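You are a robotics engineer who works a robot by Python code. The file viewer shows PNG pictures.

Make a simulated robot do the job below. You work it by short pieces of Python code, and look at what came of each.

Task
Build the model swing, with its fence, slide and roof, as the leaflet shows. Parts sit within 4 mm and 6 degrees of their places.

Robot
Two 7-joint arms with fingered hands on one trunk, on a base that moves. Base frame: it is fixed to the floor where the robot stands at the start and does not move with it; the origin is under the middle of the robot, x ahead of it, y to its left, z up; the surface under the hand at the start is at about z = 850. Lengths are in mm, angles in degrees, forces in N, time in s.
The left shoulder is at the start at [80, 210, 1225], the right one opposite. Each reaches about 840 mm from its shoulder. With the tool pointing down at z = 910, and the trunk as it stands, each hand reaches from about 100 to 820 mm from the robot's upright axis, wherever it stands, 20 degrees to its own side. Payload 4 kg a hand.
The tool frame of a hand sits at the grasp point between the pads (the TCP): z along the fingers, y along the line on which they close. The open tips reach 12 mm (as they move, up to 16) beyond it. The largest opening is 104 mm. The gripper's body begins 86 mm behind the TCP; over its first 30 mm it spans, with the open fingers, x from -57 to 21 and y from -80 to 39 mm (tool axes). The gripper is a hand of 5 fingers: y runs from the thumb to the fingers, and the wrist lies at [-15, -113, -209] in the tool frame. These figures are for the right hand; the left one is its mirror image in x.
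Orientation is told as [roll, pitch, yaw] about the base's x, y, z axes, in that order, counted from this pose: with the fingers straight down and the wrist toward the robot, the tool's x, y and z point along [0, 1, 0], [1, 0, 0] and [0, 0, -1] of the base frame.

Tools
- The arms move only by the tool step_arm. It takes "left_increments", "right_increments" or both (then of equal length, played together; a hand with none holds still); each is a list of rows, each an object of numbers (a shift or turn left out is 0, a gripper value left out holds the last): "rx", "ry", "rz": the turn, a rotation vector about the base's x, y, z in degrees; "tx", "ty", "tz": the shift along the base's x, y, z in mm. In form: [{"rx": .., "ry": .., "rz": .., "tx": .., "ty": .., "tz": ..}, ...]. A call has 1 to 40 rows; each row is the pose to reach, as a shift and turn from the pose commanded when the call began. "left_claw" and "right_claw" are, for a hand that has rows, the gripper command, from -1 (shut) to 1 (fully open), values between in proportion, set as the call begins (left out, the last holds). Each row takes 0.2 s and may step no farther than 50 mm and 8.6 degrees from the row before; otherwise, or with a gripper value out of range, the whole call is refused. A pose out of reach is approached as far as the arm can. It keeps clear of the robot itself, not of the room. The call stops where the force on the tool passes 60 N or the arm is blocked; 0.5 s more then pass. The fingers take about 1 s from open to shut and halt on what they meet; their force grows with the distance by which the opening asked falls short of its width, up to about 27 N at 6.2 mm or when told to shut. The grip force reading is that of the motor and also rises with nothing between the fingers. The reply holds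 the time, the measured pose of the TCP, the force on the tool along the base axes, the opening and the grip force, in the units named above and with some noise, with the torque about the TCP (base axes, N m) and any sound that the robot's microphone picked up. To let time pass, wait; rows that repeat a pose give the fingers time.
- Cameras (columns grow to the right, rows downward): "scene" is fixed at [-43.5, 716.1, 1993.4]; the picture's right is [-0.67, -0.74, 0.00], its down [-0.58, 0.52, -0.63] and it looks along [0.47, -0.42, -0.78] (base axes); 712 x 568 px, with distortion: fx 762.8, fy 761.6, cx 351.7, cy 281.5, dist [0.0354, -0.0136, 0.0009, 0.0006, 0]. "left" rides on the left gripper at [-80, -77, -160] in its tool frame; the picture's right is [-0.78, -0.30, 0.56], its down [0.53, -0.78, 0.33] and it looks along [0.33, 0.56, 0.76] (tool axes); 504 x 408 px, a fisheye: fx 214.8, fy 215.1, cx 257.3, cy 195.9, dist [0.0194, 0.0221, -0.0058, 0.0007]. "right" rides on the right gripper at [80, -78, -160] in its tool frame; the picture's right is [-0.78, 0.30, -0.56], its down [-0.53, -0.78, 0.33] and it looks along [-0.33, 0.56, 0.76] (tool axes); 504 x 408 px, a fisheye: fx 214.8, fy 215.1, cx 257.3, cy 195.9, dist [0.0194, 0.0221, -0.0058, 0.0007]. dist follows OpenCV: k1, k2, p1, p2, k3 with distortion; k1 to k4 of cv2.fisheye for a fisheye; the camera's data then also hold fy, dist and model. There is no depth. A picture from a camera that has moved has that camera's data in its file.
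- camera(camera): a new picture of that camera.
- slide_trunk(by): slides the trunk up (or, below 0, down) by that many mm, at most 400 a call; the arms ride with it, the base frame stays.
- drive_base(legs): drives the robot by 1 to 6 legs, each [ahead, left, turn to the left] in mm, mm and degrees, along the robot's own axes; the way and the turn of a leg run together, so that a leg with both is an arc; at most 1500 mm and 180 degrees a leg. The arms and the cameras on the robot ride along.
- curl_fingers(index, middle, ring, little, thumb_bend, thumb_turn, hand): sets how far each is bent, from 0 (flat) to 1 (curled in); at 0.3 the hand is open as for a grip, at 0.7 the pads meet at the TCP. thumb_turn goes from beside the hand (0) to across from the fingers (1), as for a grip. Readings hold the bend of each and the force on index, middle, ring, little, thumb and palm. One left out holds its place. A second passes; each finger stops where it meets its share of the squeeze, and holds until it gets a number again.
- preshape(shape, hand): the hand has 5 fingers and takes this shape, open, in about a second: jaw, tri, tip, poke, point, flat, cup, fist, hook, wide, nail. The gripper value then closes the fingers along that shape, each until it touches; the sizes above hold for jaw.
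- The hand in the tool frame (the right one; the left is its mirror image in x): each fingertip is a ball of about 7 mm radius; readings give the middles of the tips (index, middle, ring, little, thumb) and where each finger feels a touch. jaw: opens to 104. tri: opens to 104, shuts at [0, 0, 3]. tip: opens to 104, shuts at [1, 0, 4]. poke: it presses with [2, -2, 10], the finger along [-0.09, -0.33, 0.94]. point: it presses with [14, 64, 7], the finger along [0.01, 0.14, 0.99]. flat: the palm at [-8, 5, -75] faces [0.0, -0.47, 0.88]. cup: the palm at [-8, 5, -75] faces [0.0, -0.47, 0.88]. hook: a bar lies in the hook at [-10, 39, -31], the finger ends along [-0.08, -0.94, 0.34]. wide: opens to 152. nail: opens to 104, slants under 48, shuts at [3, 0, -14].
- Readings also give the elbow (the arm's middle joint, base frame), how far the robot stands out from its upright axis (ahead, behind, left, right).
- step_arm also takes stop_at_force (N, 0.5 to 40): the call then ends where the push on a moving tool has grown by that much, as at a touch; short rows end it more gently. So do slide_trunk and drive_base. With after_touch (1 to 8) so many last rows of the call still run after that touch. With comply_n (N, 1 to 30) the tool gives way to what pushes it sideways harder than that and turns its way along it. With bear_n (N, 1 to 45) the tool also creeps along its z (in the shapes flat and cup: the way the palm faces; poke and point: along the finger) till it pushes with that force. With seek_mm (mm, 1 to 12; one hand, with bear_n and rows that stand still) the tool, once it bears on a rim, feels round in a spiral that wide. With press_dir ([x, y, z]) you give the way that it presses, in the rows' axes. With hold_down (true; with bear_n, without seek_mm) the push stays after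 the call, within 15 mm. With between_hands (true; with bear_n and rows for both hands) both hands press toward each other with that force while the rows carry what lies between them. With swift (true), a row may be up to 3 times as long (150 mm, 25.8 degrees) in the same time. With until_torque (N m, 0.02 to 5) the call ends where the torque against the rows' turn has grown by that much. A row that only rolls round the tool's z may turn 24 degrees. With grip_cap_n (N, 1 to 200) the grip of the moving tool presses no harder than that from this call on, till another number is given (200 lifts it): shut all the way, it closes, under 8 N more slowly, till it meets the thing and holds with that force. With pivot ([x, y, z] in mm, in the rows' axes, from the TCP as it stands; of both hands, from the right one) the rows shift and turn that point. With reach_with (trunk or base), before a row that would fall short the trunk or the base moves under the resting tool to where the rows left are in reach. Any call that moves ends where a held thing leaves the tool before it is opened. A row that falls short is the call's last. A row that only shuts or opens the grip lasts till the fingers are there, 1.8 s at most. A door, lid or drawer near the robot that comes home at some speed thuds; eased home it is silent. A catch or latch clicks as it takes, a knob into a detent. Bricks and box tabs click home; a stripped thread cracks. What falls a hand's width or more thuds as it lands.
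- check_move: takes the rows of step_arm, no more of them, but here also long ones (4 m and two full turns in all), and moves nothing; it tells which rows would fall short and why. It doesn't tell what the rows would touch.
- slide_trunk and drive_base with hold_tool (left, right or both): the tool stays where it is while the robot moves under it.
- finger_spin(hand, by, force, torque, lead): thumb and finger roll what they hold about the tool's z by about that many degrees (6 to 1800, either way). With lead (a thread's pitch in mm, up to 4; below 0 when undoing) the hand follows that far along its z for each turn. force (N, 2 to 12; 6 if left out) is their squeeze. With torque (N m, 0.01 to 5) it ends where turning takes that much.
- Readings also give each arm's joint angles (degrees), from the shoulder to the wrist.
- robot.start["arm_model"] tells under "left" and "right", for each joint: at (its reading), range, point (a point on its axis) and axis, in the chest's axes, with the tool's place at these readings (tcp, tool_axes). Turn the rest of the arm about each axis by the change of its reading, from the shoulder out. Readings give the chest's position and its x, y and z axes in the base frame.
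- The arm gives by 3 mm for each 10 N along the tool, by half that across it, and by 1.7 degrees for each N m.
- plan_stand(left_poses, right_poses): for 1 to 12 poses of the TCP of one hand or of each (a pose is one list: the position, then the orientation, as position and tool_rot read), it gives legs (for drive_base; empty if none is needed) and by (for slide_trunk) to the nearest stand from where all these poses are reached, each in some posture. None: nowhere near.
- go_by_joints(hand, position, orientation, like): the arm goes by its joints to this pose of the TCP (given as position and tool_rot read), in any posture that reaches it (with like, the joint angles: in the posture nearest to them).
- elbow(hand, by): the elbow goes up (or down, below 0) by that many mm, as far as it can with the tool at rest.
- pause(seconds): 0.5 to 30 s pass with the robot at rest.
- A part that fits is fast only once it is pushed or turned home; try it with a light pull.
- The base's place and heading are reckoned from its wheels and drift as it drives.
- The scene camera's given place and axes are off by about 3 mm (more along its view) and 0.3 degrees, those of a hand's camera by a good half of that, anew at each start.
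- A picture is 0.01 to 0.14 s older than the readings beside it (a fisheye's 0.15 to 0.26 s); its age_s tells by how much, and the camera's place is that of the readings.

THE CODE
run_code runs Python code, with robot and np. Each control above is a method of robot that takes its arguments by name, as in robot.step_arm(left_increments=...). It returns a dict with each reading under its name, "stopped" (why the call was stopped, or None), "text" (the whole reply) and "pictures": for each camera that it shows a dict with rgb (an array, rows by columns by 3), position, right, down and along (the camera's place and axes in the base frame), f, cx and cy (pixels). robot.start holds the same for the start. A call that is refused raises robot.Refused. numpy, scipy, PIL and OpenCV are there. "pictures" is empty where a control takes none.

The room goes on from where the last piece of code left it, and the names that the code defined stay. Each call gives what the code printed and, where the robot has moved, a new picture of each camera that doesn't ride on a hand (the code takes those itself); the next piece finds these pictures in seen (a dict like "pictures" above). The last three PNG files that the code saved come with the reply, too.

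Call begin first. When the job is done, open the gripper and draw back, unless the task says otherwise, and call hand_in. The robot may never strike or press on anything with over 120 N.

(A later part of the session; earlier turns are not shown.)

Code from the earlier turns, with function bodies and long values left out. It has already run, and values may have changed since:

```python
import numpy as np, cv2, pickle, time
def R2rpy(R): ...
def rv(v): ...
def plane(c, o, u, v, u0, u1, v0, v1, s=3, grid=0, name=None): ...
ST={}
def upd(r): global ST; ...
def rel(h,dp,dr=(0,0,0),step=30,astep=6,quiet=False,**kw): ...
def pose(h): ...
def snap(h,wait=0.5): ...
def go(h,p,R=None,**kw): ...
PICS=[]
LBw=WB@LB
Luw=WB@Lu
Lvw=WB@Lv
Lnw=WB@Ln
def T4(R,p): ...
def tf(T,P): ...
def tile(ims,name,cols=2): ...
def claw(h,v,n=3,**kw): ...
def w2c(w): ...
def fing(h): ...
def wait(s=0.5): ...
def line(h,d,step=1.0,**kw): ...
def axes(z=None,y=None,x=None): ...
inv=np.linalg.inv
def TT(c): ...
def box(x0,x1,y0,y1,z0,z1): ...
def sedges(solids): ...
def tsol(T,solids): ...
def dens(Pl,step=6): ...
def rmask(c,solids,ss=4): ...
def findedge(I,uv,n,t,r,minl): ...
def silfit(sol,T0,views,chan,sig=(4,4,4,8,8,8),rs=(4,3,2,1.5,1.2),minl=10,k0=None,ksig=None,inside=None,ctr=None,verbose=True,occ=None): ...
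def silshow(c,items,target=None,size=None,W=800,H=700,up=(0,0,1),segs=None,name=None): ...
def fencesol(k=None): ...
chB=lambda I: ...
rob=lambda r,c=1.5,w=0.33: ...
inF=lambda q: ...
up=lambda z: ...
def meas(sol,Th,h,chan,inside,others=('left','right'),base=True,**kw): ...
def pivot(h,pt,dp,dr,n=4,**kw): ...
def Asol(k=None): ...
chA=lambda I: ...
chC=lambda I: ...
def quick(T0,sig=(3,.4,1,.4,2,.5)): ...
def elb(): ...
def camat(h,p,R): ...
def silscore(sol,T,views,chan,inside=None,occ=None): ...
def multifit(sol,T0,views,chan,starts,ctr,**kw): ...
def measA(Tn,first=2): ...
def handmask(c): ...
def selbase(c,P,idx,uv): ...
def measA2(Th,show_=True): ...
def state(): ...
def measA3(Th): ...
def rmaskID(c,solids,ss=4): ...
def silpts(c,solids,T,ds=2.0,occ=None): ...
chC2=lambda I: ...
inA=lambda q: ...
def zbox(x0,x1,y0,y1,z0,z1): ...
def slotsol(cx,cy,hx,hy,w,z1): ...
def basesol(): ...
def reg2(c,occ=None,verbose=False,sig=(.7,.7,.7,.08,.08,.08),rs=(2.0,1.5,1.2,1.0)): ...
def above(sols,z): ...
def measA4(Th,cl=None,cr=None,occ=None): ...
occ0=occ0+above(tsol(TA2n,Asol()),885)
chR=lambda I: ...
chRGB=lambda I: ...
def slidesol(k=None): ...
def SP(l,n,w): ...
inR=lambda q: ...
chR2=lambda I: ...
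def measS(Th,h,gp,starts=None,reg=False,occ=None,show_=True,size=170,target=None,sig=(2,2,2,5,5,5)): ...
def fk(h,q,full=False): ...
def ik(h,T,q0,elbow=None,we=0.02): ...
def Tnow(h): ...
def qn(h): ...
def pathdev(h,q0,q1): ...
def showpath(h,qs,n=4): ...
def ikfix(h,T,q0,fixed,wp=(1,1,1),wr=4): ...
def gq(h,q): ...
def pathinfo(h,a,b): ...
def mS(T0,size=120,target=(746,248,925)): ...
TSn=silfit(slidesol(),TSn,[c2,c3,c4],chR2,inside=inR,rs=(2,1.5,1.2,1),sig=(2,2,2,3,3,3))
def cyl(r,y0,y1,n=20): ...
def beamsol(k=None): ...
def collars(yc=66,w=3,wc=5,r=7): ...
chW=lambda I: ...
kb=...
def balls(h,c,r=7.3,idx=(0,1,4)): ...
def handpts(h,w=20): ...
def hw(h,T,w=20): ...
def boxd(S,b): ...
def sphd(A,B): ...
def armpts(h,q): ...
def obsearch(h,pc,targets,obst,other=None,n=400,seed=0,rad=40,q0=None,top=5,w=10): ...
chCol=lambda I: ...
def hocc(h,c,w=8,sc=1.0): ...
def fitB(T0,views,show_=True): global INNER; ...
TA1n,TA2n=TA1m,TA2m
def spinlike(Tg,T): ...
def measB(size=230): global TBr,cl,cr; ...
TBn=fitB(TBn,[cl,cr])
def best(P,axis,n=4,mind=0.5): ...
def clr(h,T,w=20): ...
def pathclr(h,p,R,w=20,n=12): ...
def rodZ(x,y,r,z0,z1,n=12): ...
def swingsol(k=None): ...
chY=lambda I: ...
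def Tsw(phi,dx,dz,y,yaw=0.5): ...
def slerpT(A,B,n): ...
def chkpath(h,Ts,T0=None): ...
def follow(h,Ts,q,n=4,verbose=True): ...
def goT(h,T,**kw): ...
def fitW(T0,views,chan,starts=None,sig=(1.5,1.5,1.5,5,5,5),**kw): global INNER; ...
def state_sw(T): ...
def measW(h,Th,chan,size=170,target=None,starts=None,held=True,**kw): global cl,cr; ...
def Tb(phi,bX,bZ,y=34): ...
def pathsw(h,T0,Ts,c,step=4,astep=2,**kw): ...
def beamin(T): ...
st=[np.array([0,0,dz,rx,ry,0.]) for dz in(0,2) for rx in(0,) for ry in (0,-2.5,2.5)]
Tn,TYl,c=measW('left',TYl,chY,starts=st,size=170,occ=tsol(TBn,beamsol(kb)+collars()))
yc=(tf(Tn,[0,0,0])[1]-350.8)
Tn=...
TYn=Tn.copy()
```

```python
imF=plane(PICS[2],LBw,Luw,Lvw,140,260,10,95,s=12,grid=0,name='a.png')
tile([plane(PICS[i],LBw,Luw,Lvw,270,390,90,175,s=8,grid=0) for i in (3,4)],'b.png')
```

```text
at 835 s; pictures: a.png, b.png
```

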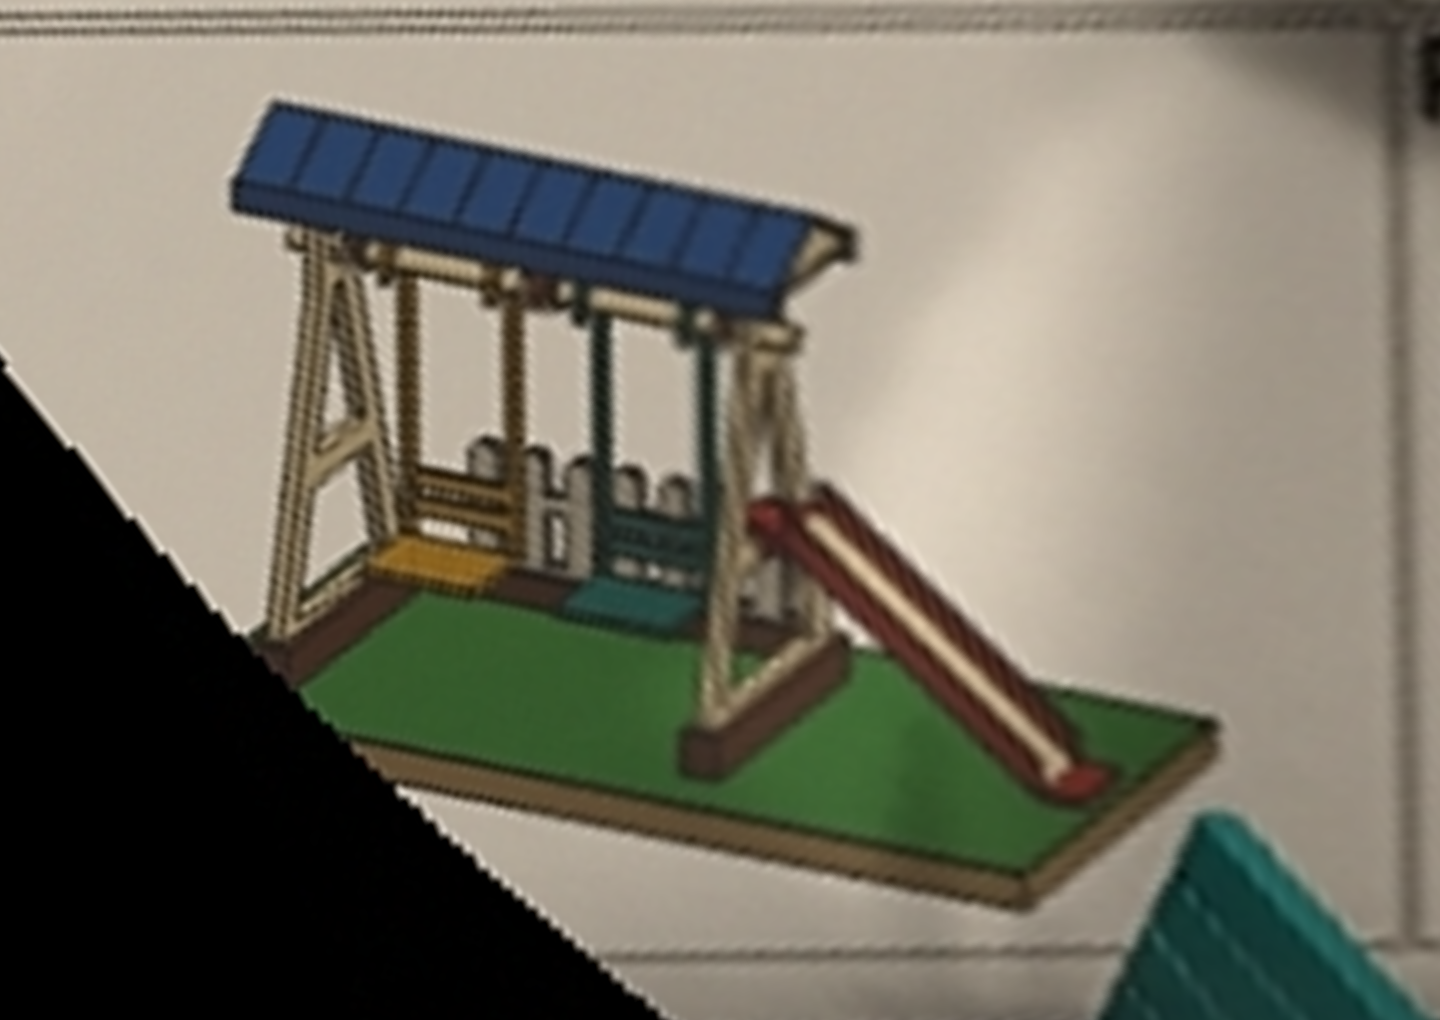

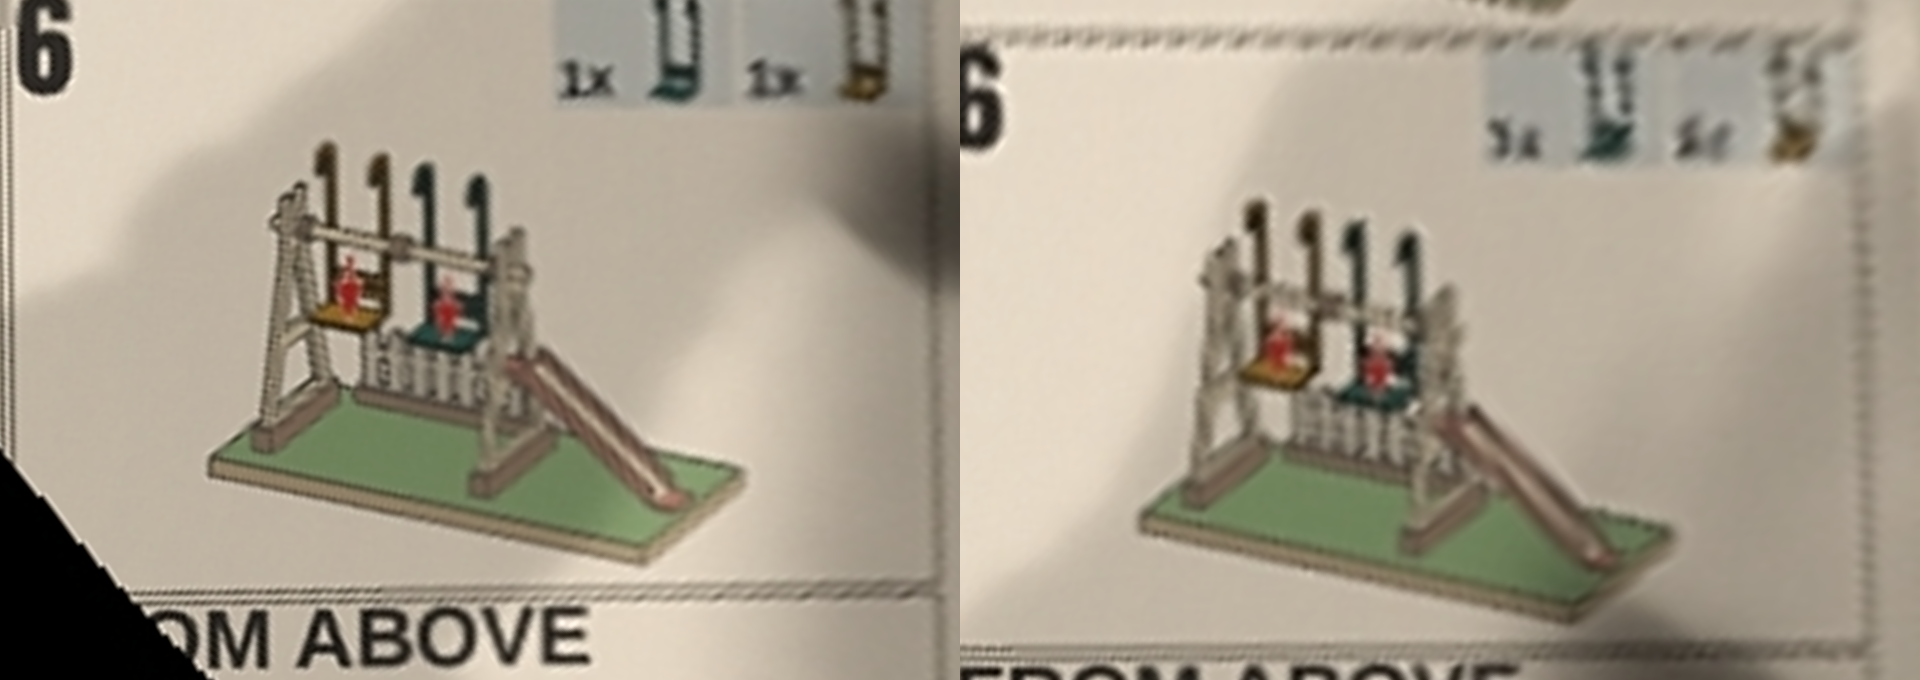

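```python
rel('left',[-40,0,40],step=10)
upd(robot.preshape(shape='poke',hand='left')); fing('left')
Rp=axes(z=rv([0,22,0])@np.array([1,0,0.]),y=rv([0,22,0])@np.array([0,0,-1.])); print(R2rpy(Rp))
tip=np.array(ST['left_fingertips'][0])
ball=tf(TYn,[-7,0,-23]); pp=ball-Rp@tip; print(ball,pp)
go('left',pp+[-45,0,0],Rp,step=15)
cl=reg2(snap('left'),occ0,True); cr=reg2(snap('right',0),occ0,True)
tile([silshow(v,[(swingsol(),TYn),(beamsol(kb)+collars(),TBn)],size=190,target=[715,385,965],segs=balls('left',cl,idx=(0,1,2,3,4))) for v in (cl,cr)],'a.png')
```

```text
left t 837.2 p [633.3 381.5 962.6] rot [  -2.5   71.5 -179.6] F [-0.9 -0.6 -0.4] w 10.6 g 0.1 stop None
w 0.0 g 0.0 tips [[-2.0, 4.4, 3.9], [9.3, -3.3, -45.0], [25.3, -6.8, -50.2], [39.3, -10.1, -56.1], [-10.2, 1.7, -37.6]] ff [0.0, 0.0, 0.0, 0.0, 0.0, 0.1]
[  0.  68. 180.]
[752.4  381.69 980.44] [750.43 379.69 985.98]
left t 840.7 p [706.5 379.  984.7] rot [ -0.4  67.9 179.5] F [ 0.3  0.3 -0.5] w 0.0 g 0.1 stop None
reg [ 1.27 -0.14  0.22  0.01 -0.07 -0.  ] 214 33 0.26555780416146063
reg [ 1.91  0.41 -0.52 -0.01 -0.01 -0.02] 305 101 0.25498547436926833
at 841 s; pictures: scene, a.png
```

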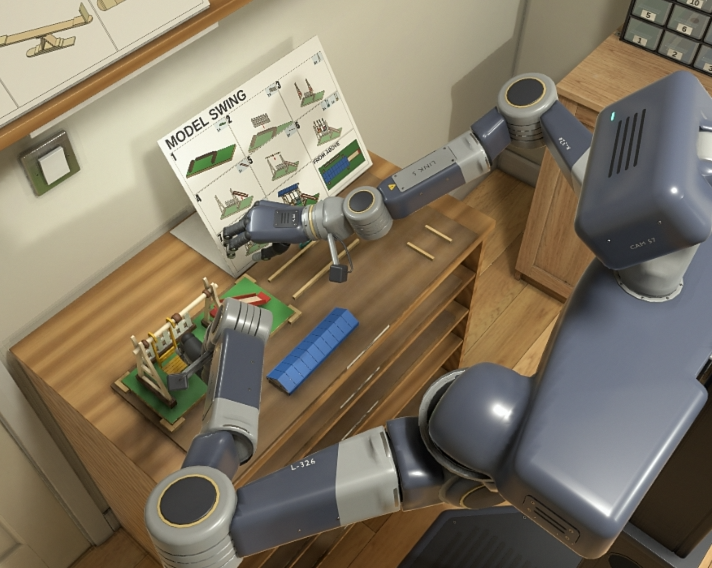

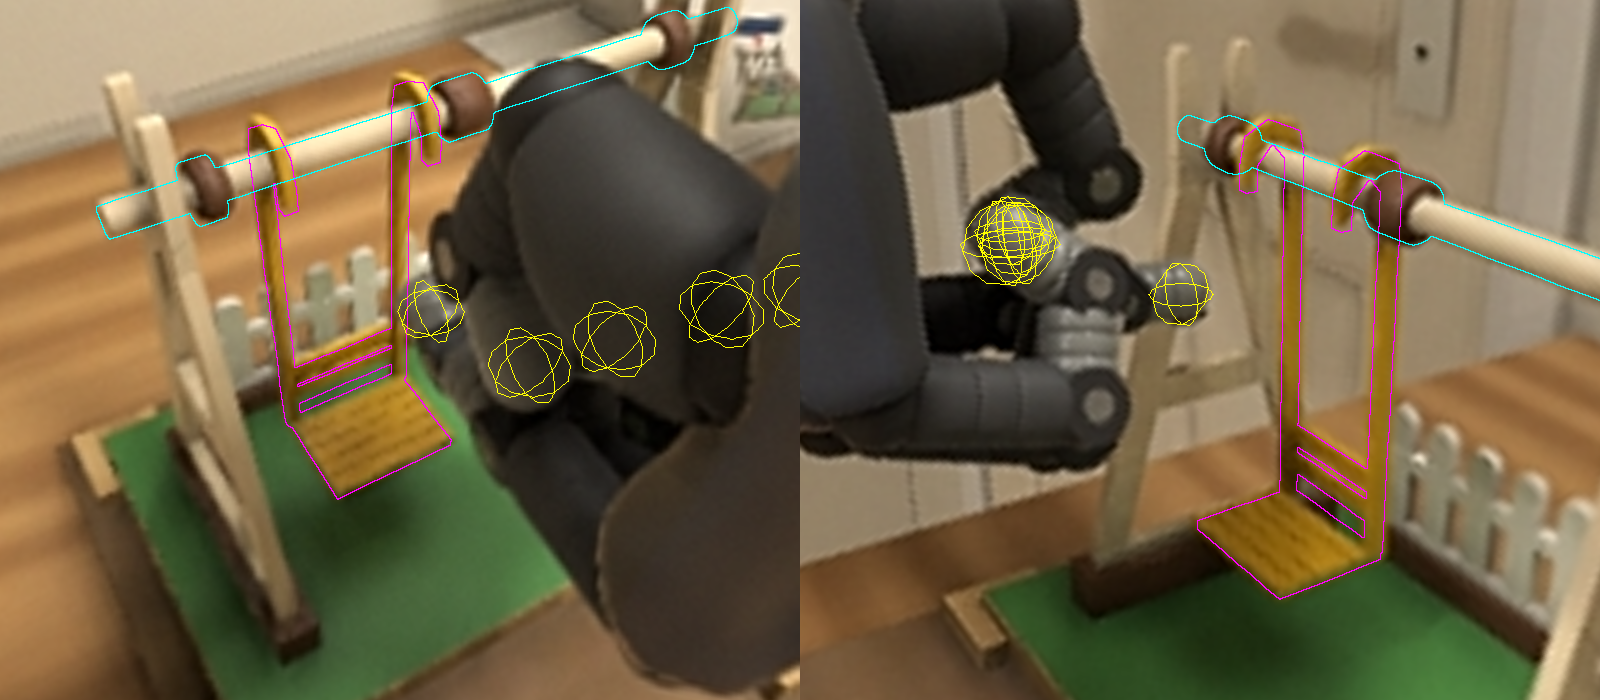

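```python
rel('left',[-25,0,0],step=10)
print(ST['left_bend'])
upd(robot.curl_fingers(hand='left',thumb_bend=0.2,thumb_turn=1.0)); fing('left')
rel('left',[25,0,0],step=8)
cl=reg2(snap('left'),occ0,True); cr=reg2(snap('right',0),occ0,True)
print(tf(inv(TYn)@TT(cl),ST['left_fingertips']))
tile([silshow(v,[(swingsol(),TYn),(beamsol(kb)+collars(),TBn)],size=190,target=[715,385,985],segs=balls('left',cl,idx=(0,4))) for v in (cl,cr)],'a.png')
```

```text
left t 842.4 p [681.8 379.5 986. ] rot [ -0.4  67.9 179.4] F [0.1 0.9 0.4] w 0.0 g 0.0 stop None
[0.71, 0.93, 0.95, 0.96, 1.0, 1.0]
w 19.1 g 0.0 tips [[-1.9, 1.8, 3.4], [8.6, -4.5, -46.4], [25.8, -6.4, -54.6], [36.8, -7.9, -63.2], [-7.2, -5.5, -29.7]] ff [0.0, 0.0, 0.0, 0.1, 0.1, 0.0]
left t 845.1 p [706.7 377.9 986.1] rot [ -0.3  68.  179.7] F [-0.1  0.  -0.2] w 7.9 g 0.0 stop None
reg [ 1.75 -0.04 -0.44  0.02 -0.06  0.02] 229 60 0.28543340064423406
reg [ 1.83  0.4  -0.44 -0.01 -0.02 -0.01] 299 103 0.2533206190329562
[[ 38.87   1.19 -20.19]
 [ 81.7   10.88   4.35]
 [ 88.58  28.07   9.25]
 [ 95.95  39.05  13.96]
 [ 38.73  -5.63  -0.31]]
at 846 s; pictures: scene, a.png
```

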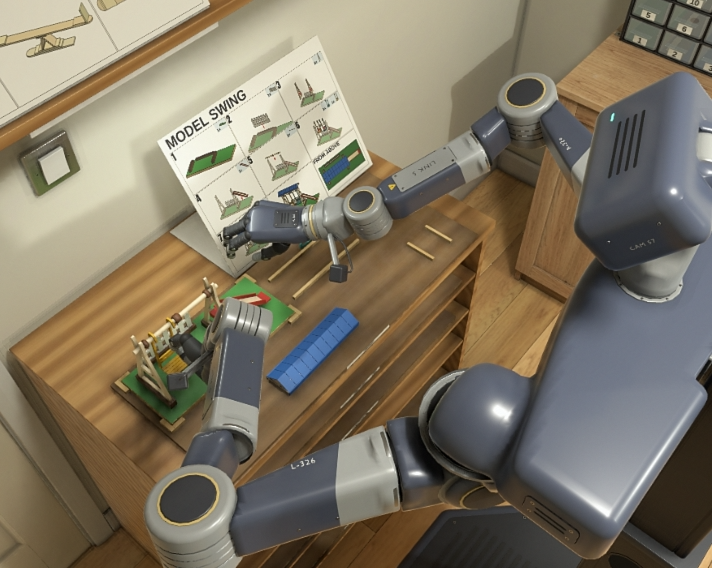

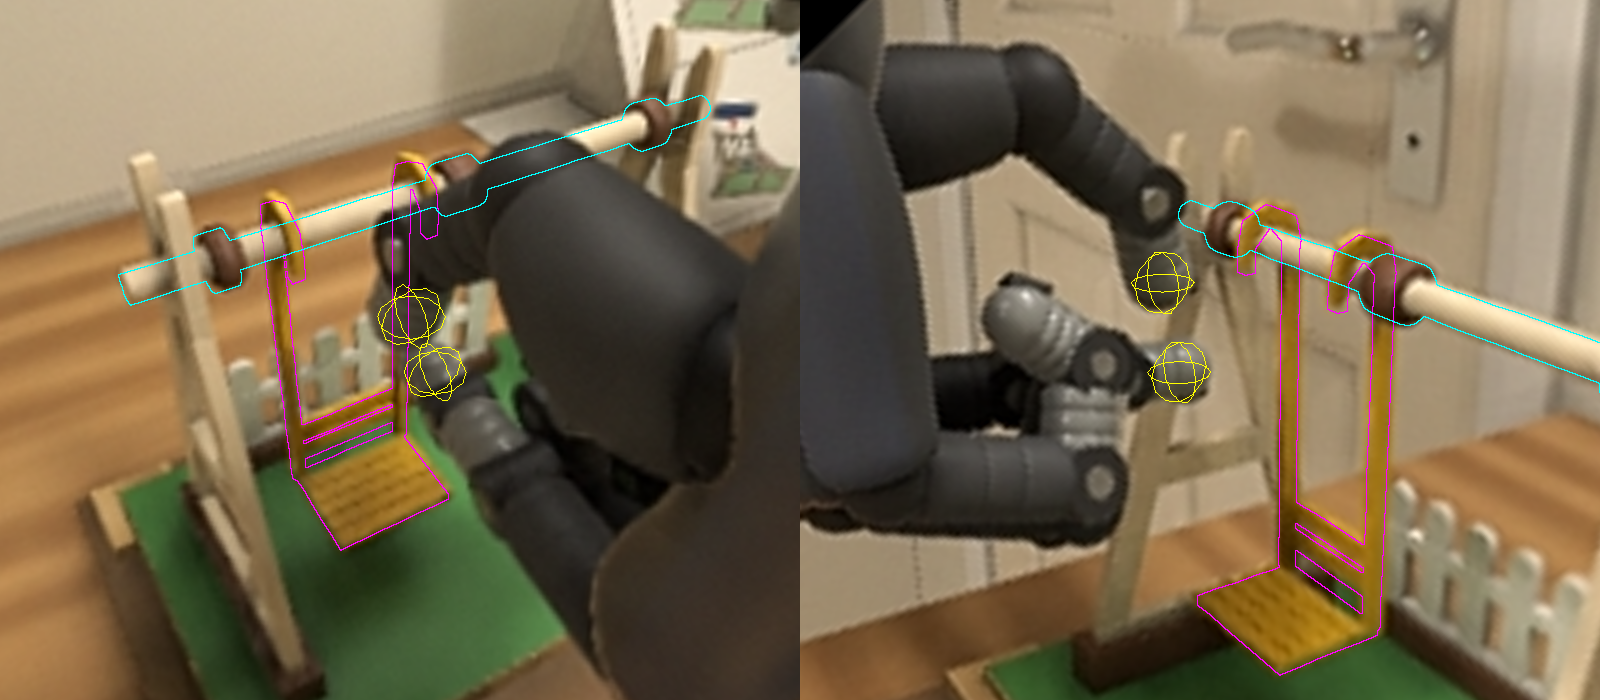

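```python
wait(3); fing('left'); print(ST['left_bend'])
cl=reg2(snap('left'),occ0,True); cr=reg2(snap('right',0),occ0,True)
print(tf(inv(TYn)@TT(cl),ST['left_fingertips']))
tile([silshow(v,[(swingsol(),TYn),(beamsol(kb)+collars(),TBn)],size=190,target=[715,385,985],segs=balls('left',cl,idx=(0,4))) for v in (cl,cr)],'a.png')
```

```text
w 53.0 g 0.1 tips [[-1.2, 1.3, 2.6], [8.6, -4.5, -46.4], [25.8, -6.4, -54.6], [36.8, -7.9, -63.2], [-0.7, -66.9, -1.1]] ff [0.0, 0.0, 0.0, 0.0, 0.0, 0.0]
[0.71, 0.93, 0.95, 0.96, 0.27, 0.97]
reg [ 1.68 -0.07 -0.35  0.02 -0.06 -0.  ] 229 58 0.26863711433145276
reg [ 1.85  0.4  -0.47 -0.01 -0.02 -0.01] 299 102 0.25627917347276546
[[ 38.8    1.23 -20.34]
 [ 81.63  10.94   4.2 ]
 [ 88.5   28.13   9.1 ]
 [ 95.87  39.11  13.81]
 [ 15.41   2.11  43.83]]
at 849 s; pictures: scene, a.png
```

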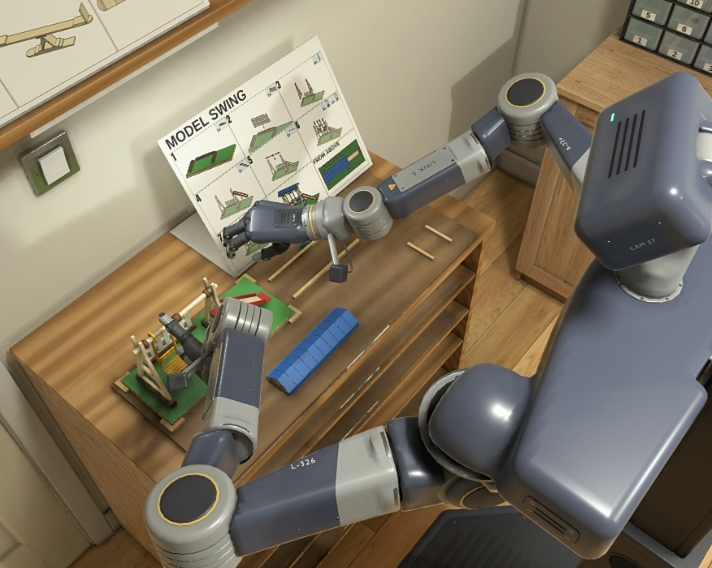

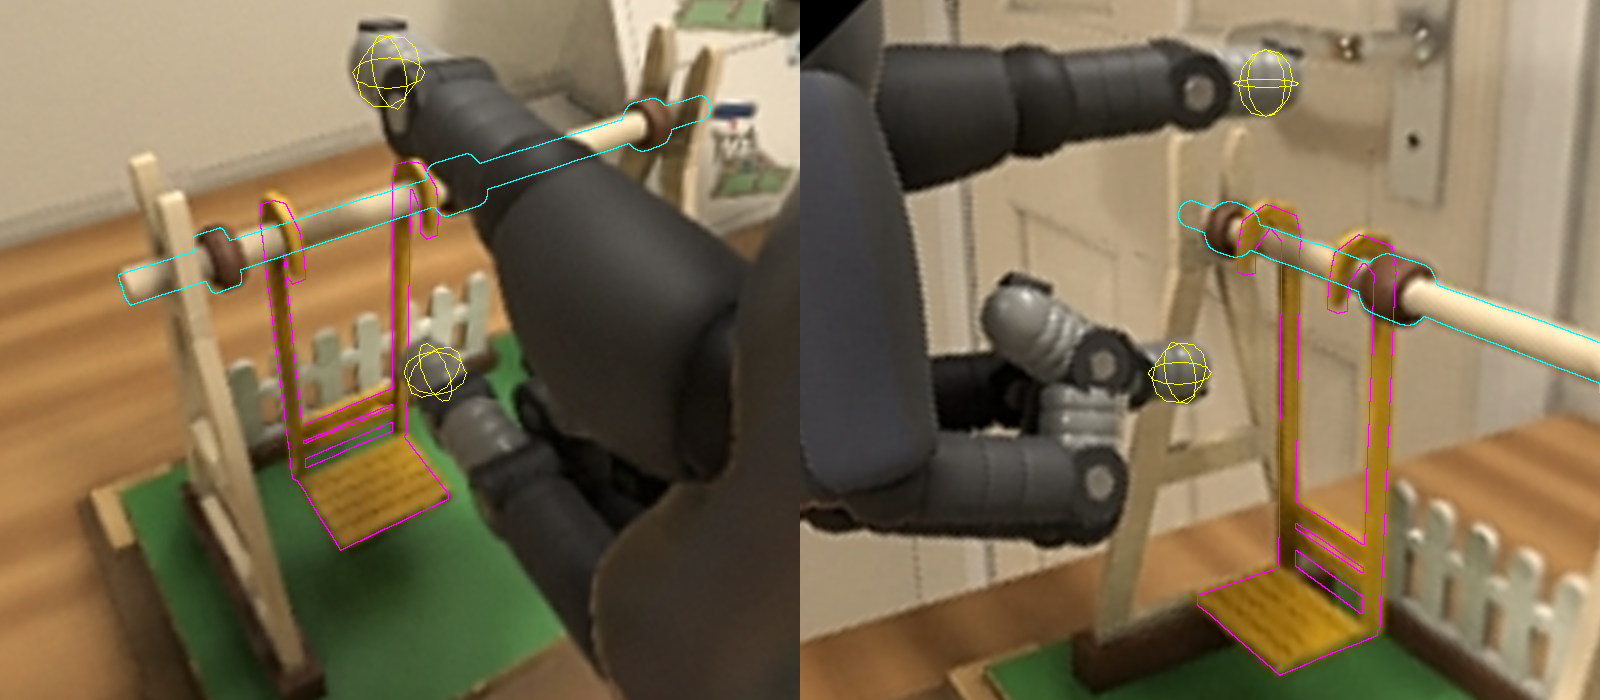

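```python
line('left',[30,3,-1],step=3,stop_at_force=2)
line('left',[14.5,2,0],step=1.5,stop_at_force=2)
def lookW(T,chan,h,size=150,yc=385):
    global cl,cr
    T,_,c=measW(h,T,chan,held=False,starts=[np.array([dx,dy,0,0,ry,0.]) for dx,ry in [(0,0),(3,-1.8),(-3,1.8)] for dy in (0,-1.5,1.5)],size=size,target=[745,yc,965],occ=tsol(TBn,beamsol(kb)+collars()))
    print('centre y',round(tf(inv(Tsw(0,0,0,0))@T,[0,0,0])[1]*-1,2),'tip in swing',tf(inv(T)@TT(c),ST[h+'_fingertips'][0])); return T
TYn=lookW(TYn,chY,'left')
```

```text
left t 851.7 p [736.1 382.5 984.2] rot [ -0.3  67.9 179.6] F [-0.8  0.3 -0.8] w 52.8 g 0.1 stop None
left t 854.0 p [749.3 384.6 984.6] rot [ -0.3  67.9 179.6] F [0.7 0.1 0.4] w 52.8 g 0.1 stop None
scores [378, 383, 380, 379, 379, 382, 380, 377, 375]
hooks (dx,y,dz) [[0.5, 49.4, -1.0], [0.3, 12.4, -1.1]] phi -0.8 roll -0.2
centre y 30.91 tip in swing [ -4.52  -4.18 -22.32]
at 854 s; pictures: scene, a.png
```

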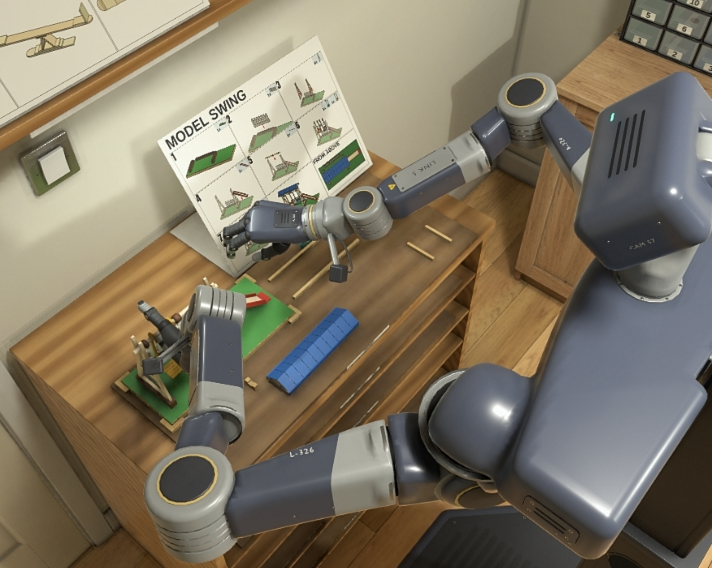

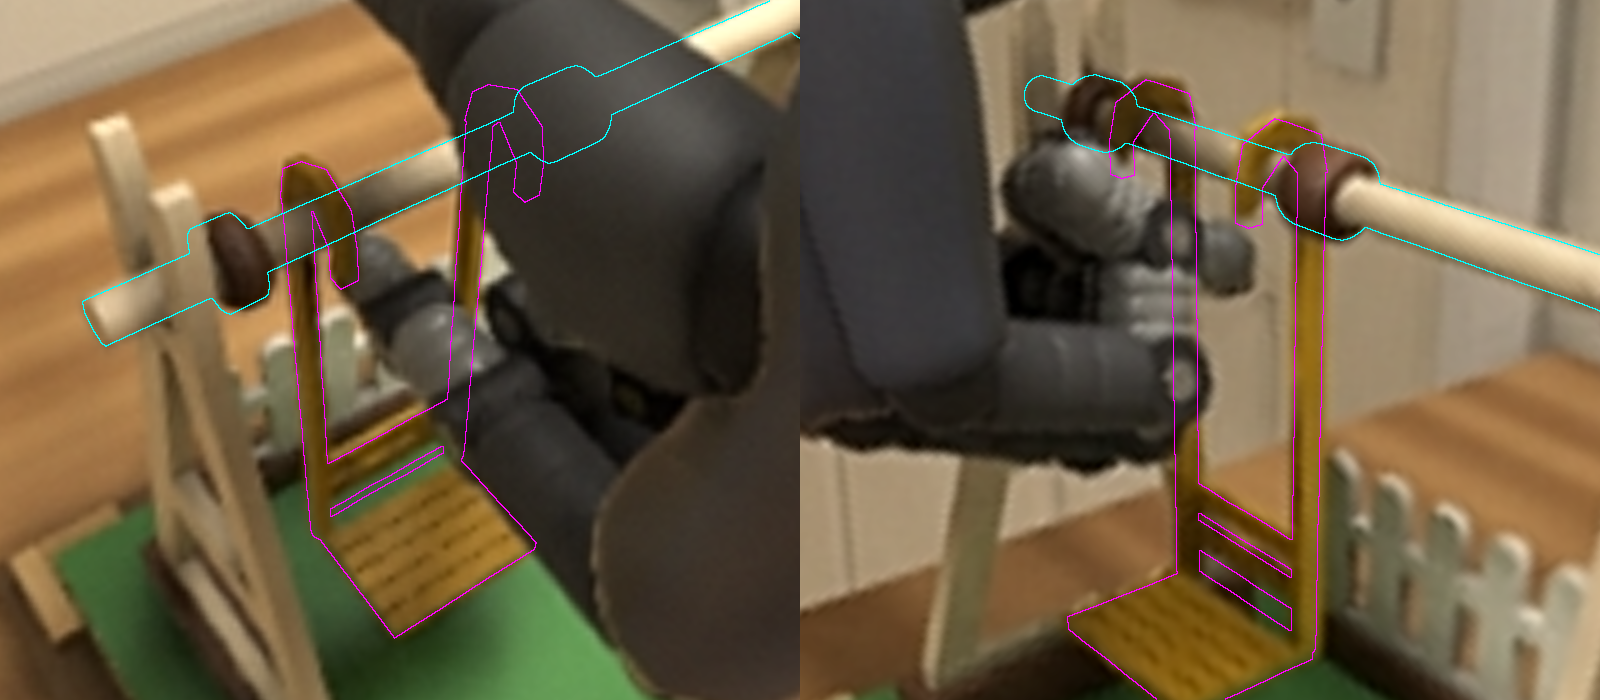

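```python
line('left',[3,3.5,1],step=0.7,stop_at_force=2)
line('left',[0,3.2,0],step=0.4,stop_at_force=2)
TYn=lookW(TYn,chY,'left')
```

```text
left t 856.2 p [753.3 386.9 984.9] rot [ -0.3  67.9 179.5] F [-0.5  0.7  0.2] w 52.8 g 0.1 stop None
left t 857.9 p [753.3 390.6 985.7] rot [ -0.3  67.9 179.5] F [ 0.1 -0.1 -0.4] w 52.8 g 0.1 stop None
scores [323, 332, 325, 328, 329, 320, 325, 328, 327]
hooks (dx,y,dz) [[1.1, 51.5, -0.8], [0.6, 14.5, -0.9]] phi -0.3 roll -0.2
centre y 33.0 tip in swing [ -8.42  -7.83 -20.84]
at 858 s; pictures: scene, a.png
```

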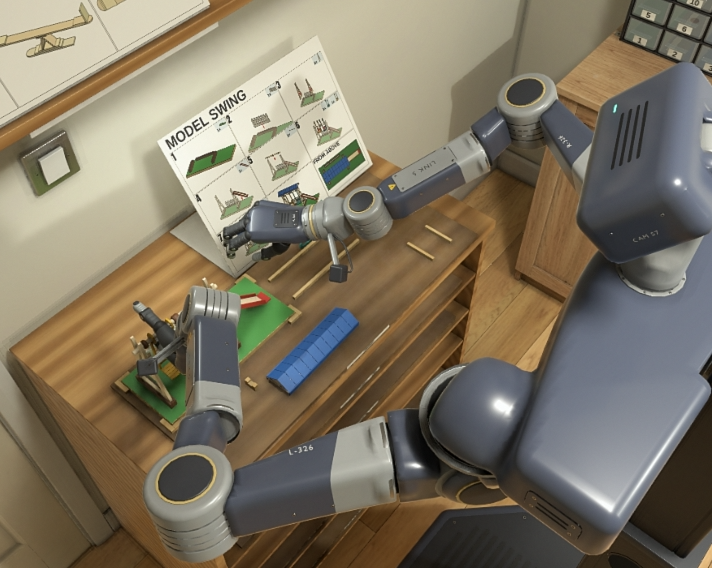

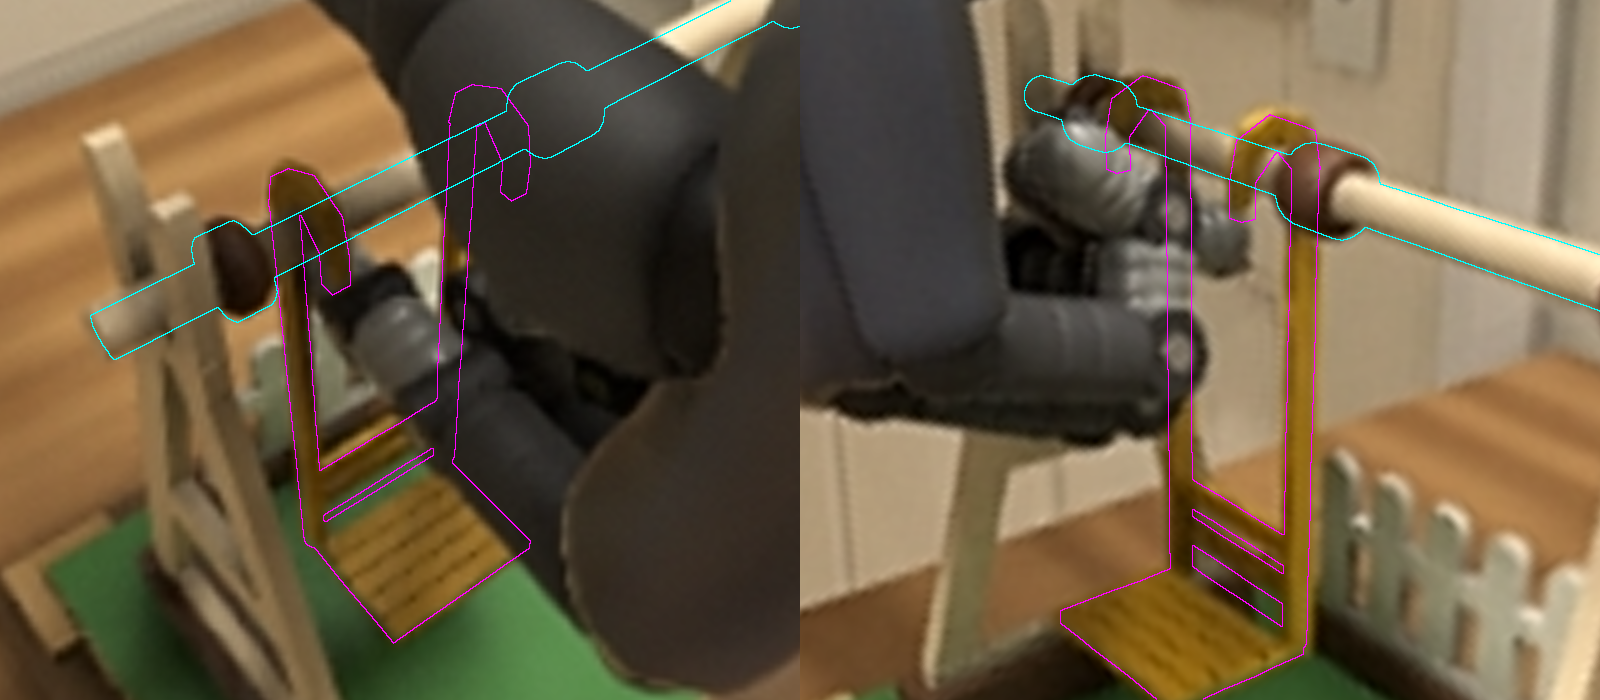

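```python
line('left',[0,0.8,0],step=0.3,stop_at_force=2)
line('left',[0,-6,-1],step=1.5); line('left',[-50,0,0],step=5); rel('left',[-60,0,-10],step=12); wait(1.5)
TYn=lookW(TYn,chY,'left',size=190)
TBn=fitB(TBn,[cl,cr]); print('beam ends',np.round(tf(TBn,[[0,75.3,0],[0,-75.3,0]]),1).tolist())
def fitA(views):
    global TA1n,TA2n
    oc=tsol(TBn,beamsol(kb)+collars())+tsol(TSn,slidesol())+tsol(TYn,swingsol())
    TA1n=silfit(Asol(),TA1n,views,chC2,inside=inA,rs=(3,2,1.5,1.2),sig=(.5,.3,.2,3,.3,.5),ctr=np.array([0,-2,5.]),occ=oc,verbose=False)
    TA2n=silfit(Asol(),TA2n,views,chC2,inside=inA,rs=(3,2,1.5,1.2),sig=(.5,.3,.2,3,.3,.5),ctr=np.array([0,-2,5.]),occ=oc,verbose=False)
    for T in (TA1n,TA2n): print('frame foot/top',np.round(tf(T,[[0,-2,0],[0,-2,156]]),1).tolist())
fitA([cl,cr])
tile([silshow(v,[(swingsol(),TYn),(beamsol(kb)+collars(),TBn),(Asol(),TA1n),(Asol(),TA2n)],size=230,target=[745,360,960]) for v in (cl,cr)],'a.png')
```

```text
left t 859.3 p [753.2 391.5 986.6] rot [ -0.3  67.9 179.6] F [-0.  -0.2 -0.4] w 52.8 g 0.1 stop None
left t 860.7 p [755.4 386.1 982.9] rot [ -0.3  67.9 179.6] F [-0.4 -0.8  0. ] w 52.5 g 0.0 stop None
left t 863.2 p [704.5 385.8 985.4] rot [ -0.4  67.9 179.5] F [-0.2  0.  -0.4] w 53.0 g 0.0 stop None
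left t 865.0 p [643.7 386.3 973.7] rot [ -0.3  67.9 179.6] F [ 0.6 -0.3 -0.6] w 52.8 g 0.0 stop None
scores [567, 566, 564, 569, 560, 558, 551, 546, 565]
hooks (dx,y,dz) [[0.3, 52.2, -0.6], [0.1, 15.2, -0.4]] phi -0.3 roll 0.3
centre y 33.68 tip in swing [100.81  -3.42 -33.09]
sil [-0.2   0.33  0.68 -0.36  0.   -0.2  -0.01] n [67, 90] med [0.22, 0.18] sd [0.26 0.29 0.39 0.41 0.01 0.26]
beam ends [[744.5, 426.4, 1004.3], [744.8, 275.8, 1004.7]]
frame foot/top [[744.0, 425.9, 872.2], [744.1, 428.7, 1028.2]]
frame foot/top [[745.4, 275.7, 871.8], [746.0, 277.8, 1027.8]]
at 867 s; pictures: scene, a.png
```

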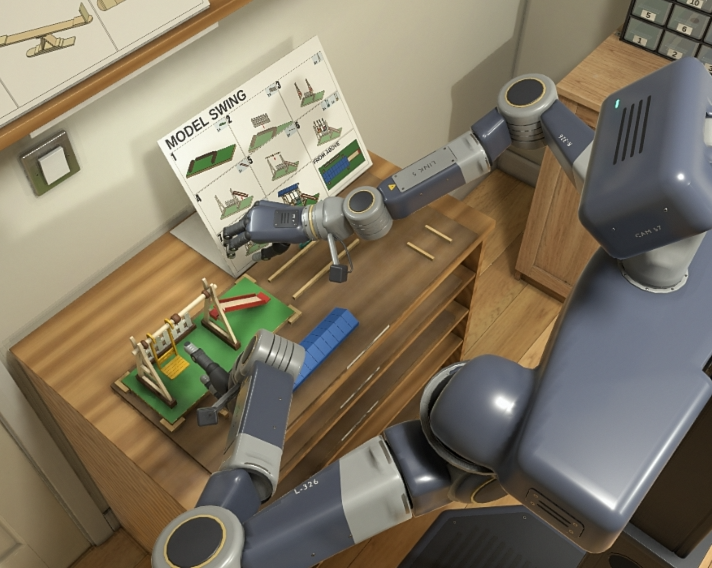

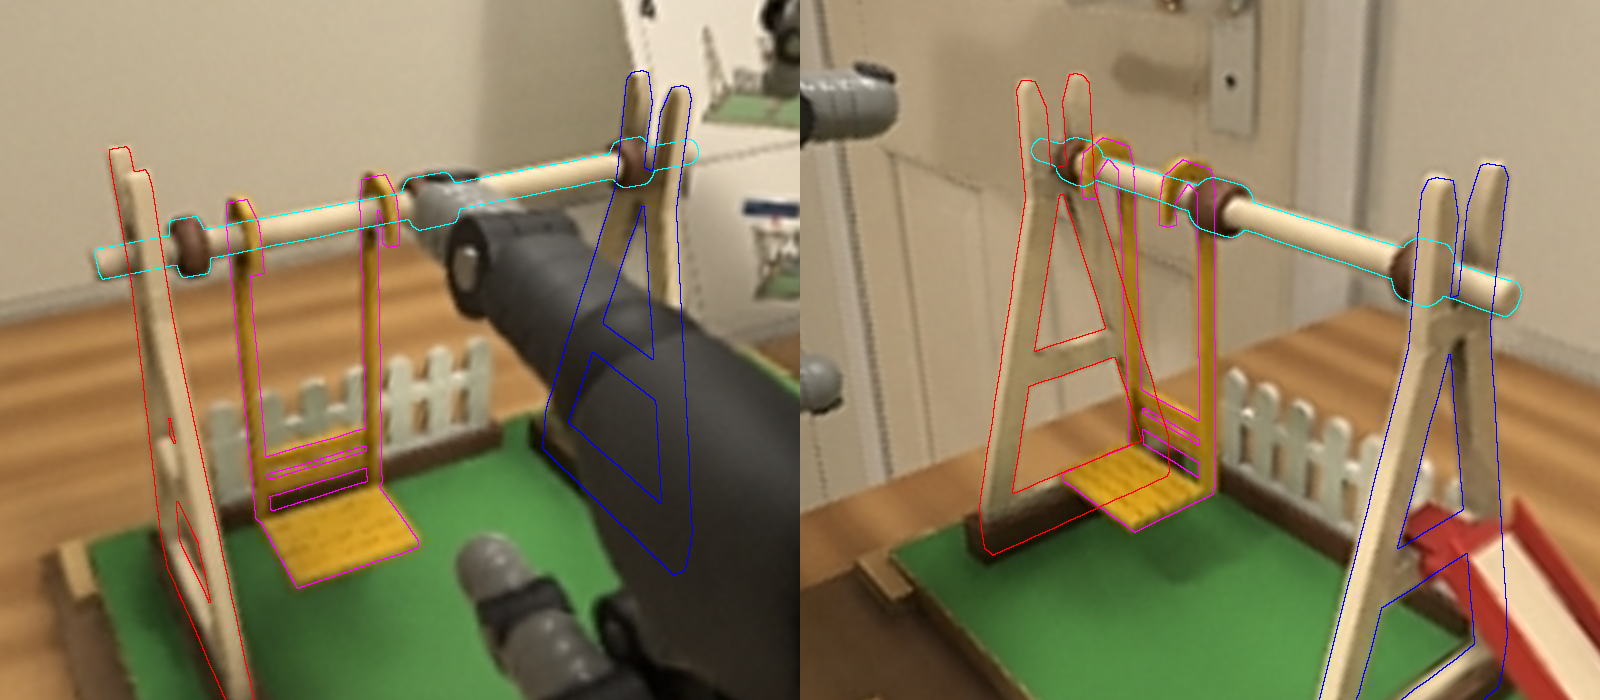

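```python
chT=lambda I: np.clip(np.minimum(I[...,1],I[...,2])-1.3*I[...,0]+10,0,60)*2
go('right',[700,60,1020],[0,-20,0],step=25)
go('right',[735,-95,960],[0,-20,-10],step=25); t1=snap('right')
go('right',[715,-150,960],[10,-25,10],step=25); t2=snap('right')
TT0=T4(np.c_[[0,0,1.],[1,0,0],[0,1,0]],[805,18,870])
tv=[t1,t2,PICS[11],PICS[12]]
tile([silshow(c,[(swingsol(),TT0)],size=150,W=800,H=520) for c in tv],'a.png')
```

```text
right t 869.6 p [ 700.2   60.9 1020. ] rot [ -0.2 -20.2   0.2] F [0.4 0.6 1. ] w 28.2 g 0.1 stop None
right t 871.7 p [736.6 -96.  957.3] rot [  0.1 -19.8  -9.9] F [ 0.4 -0.3  0.4] w 28.2 g 0.0 stop None
right t 873.9 p [ 715.  -151.1  962.6] rot [ 10.2 -25.3   9.6] F [-0.5  0.2  0.5] w 28.2 g 0.1 stop None
at 874 s; pictures: scene, a.png
```

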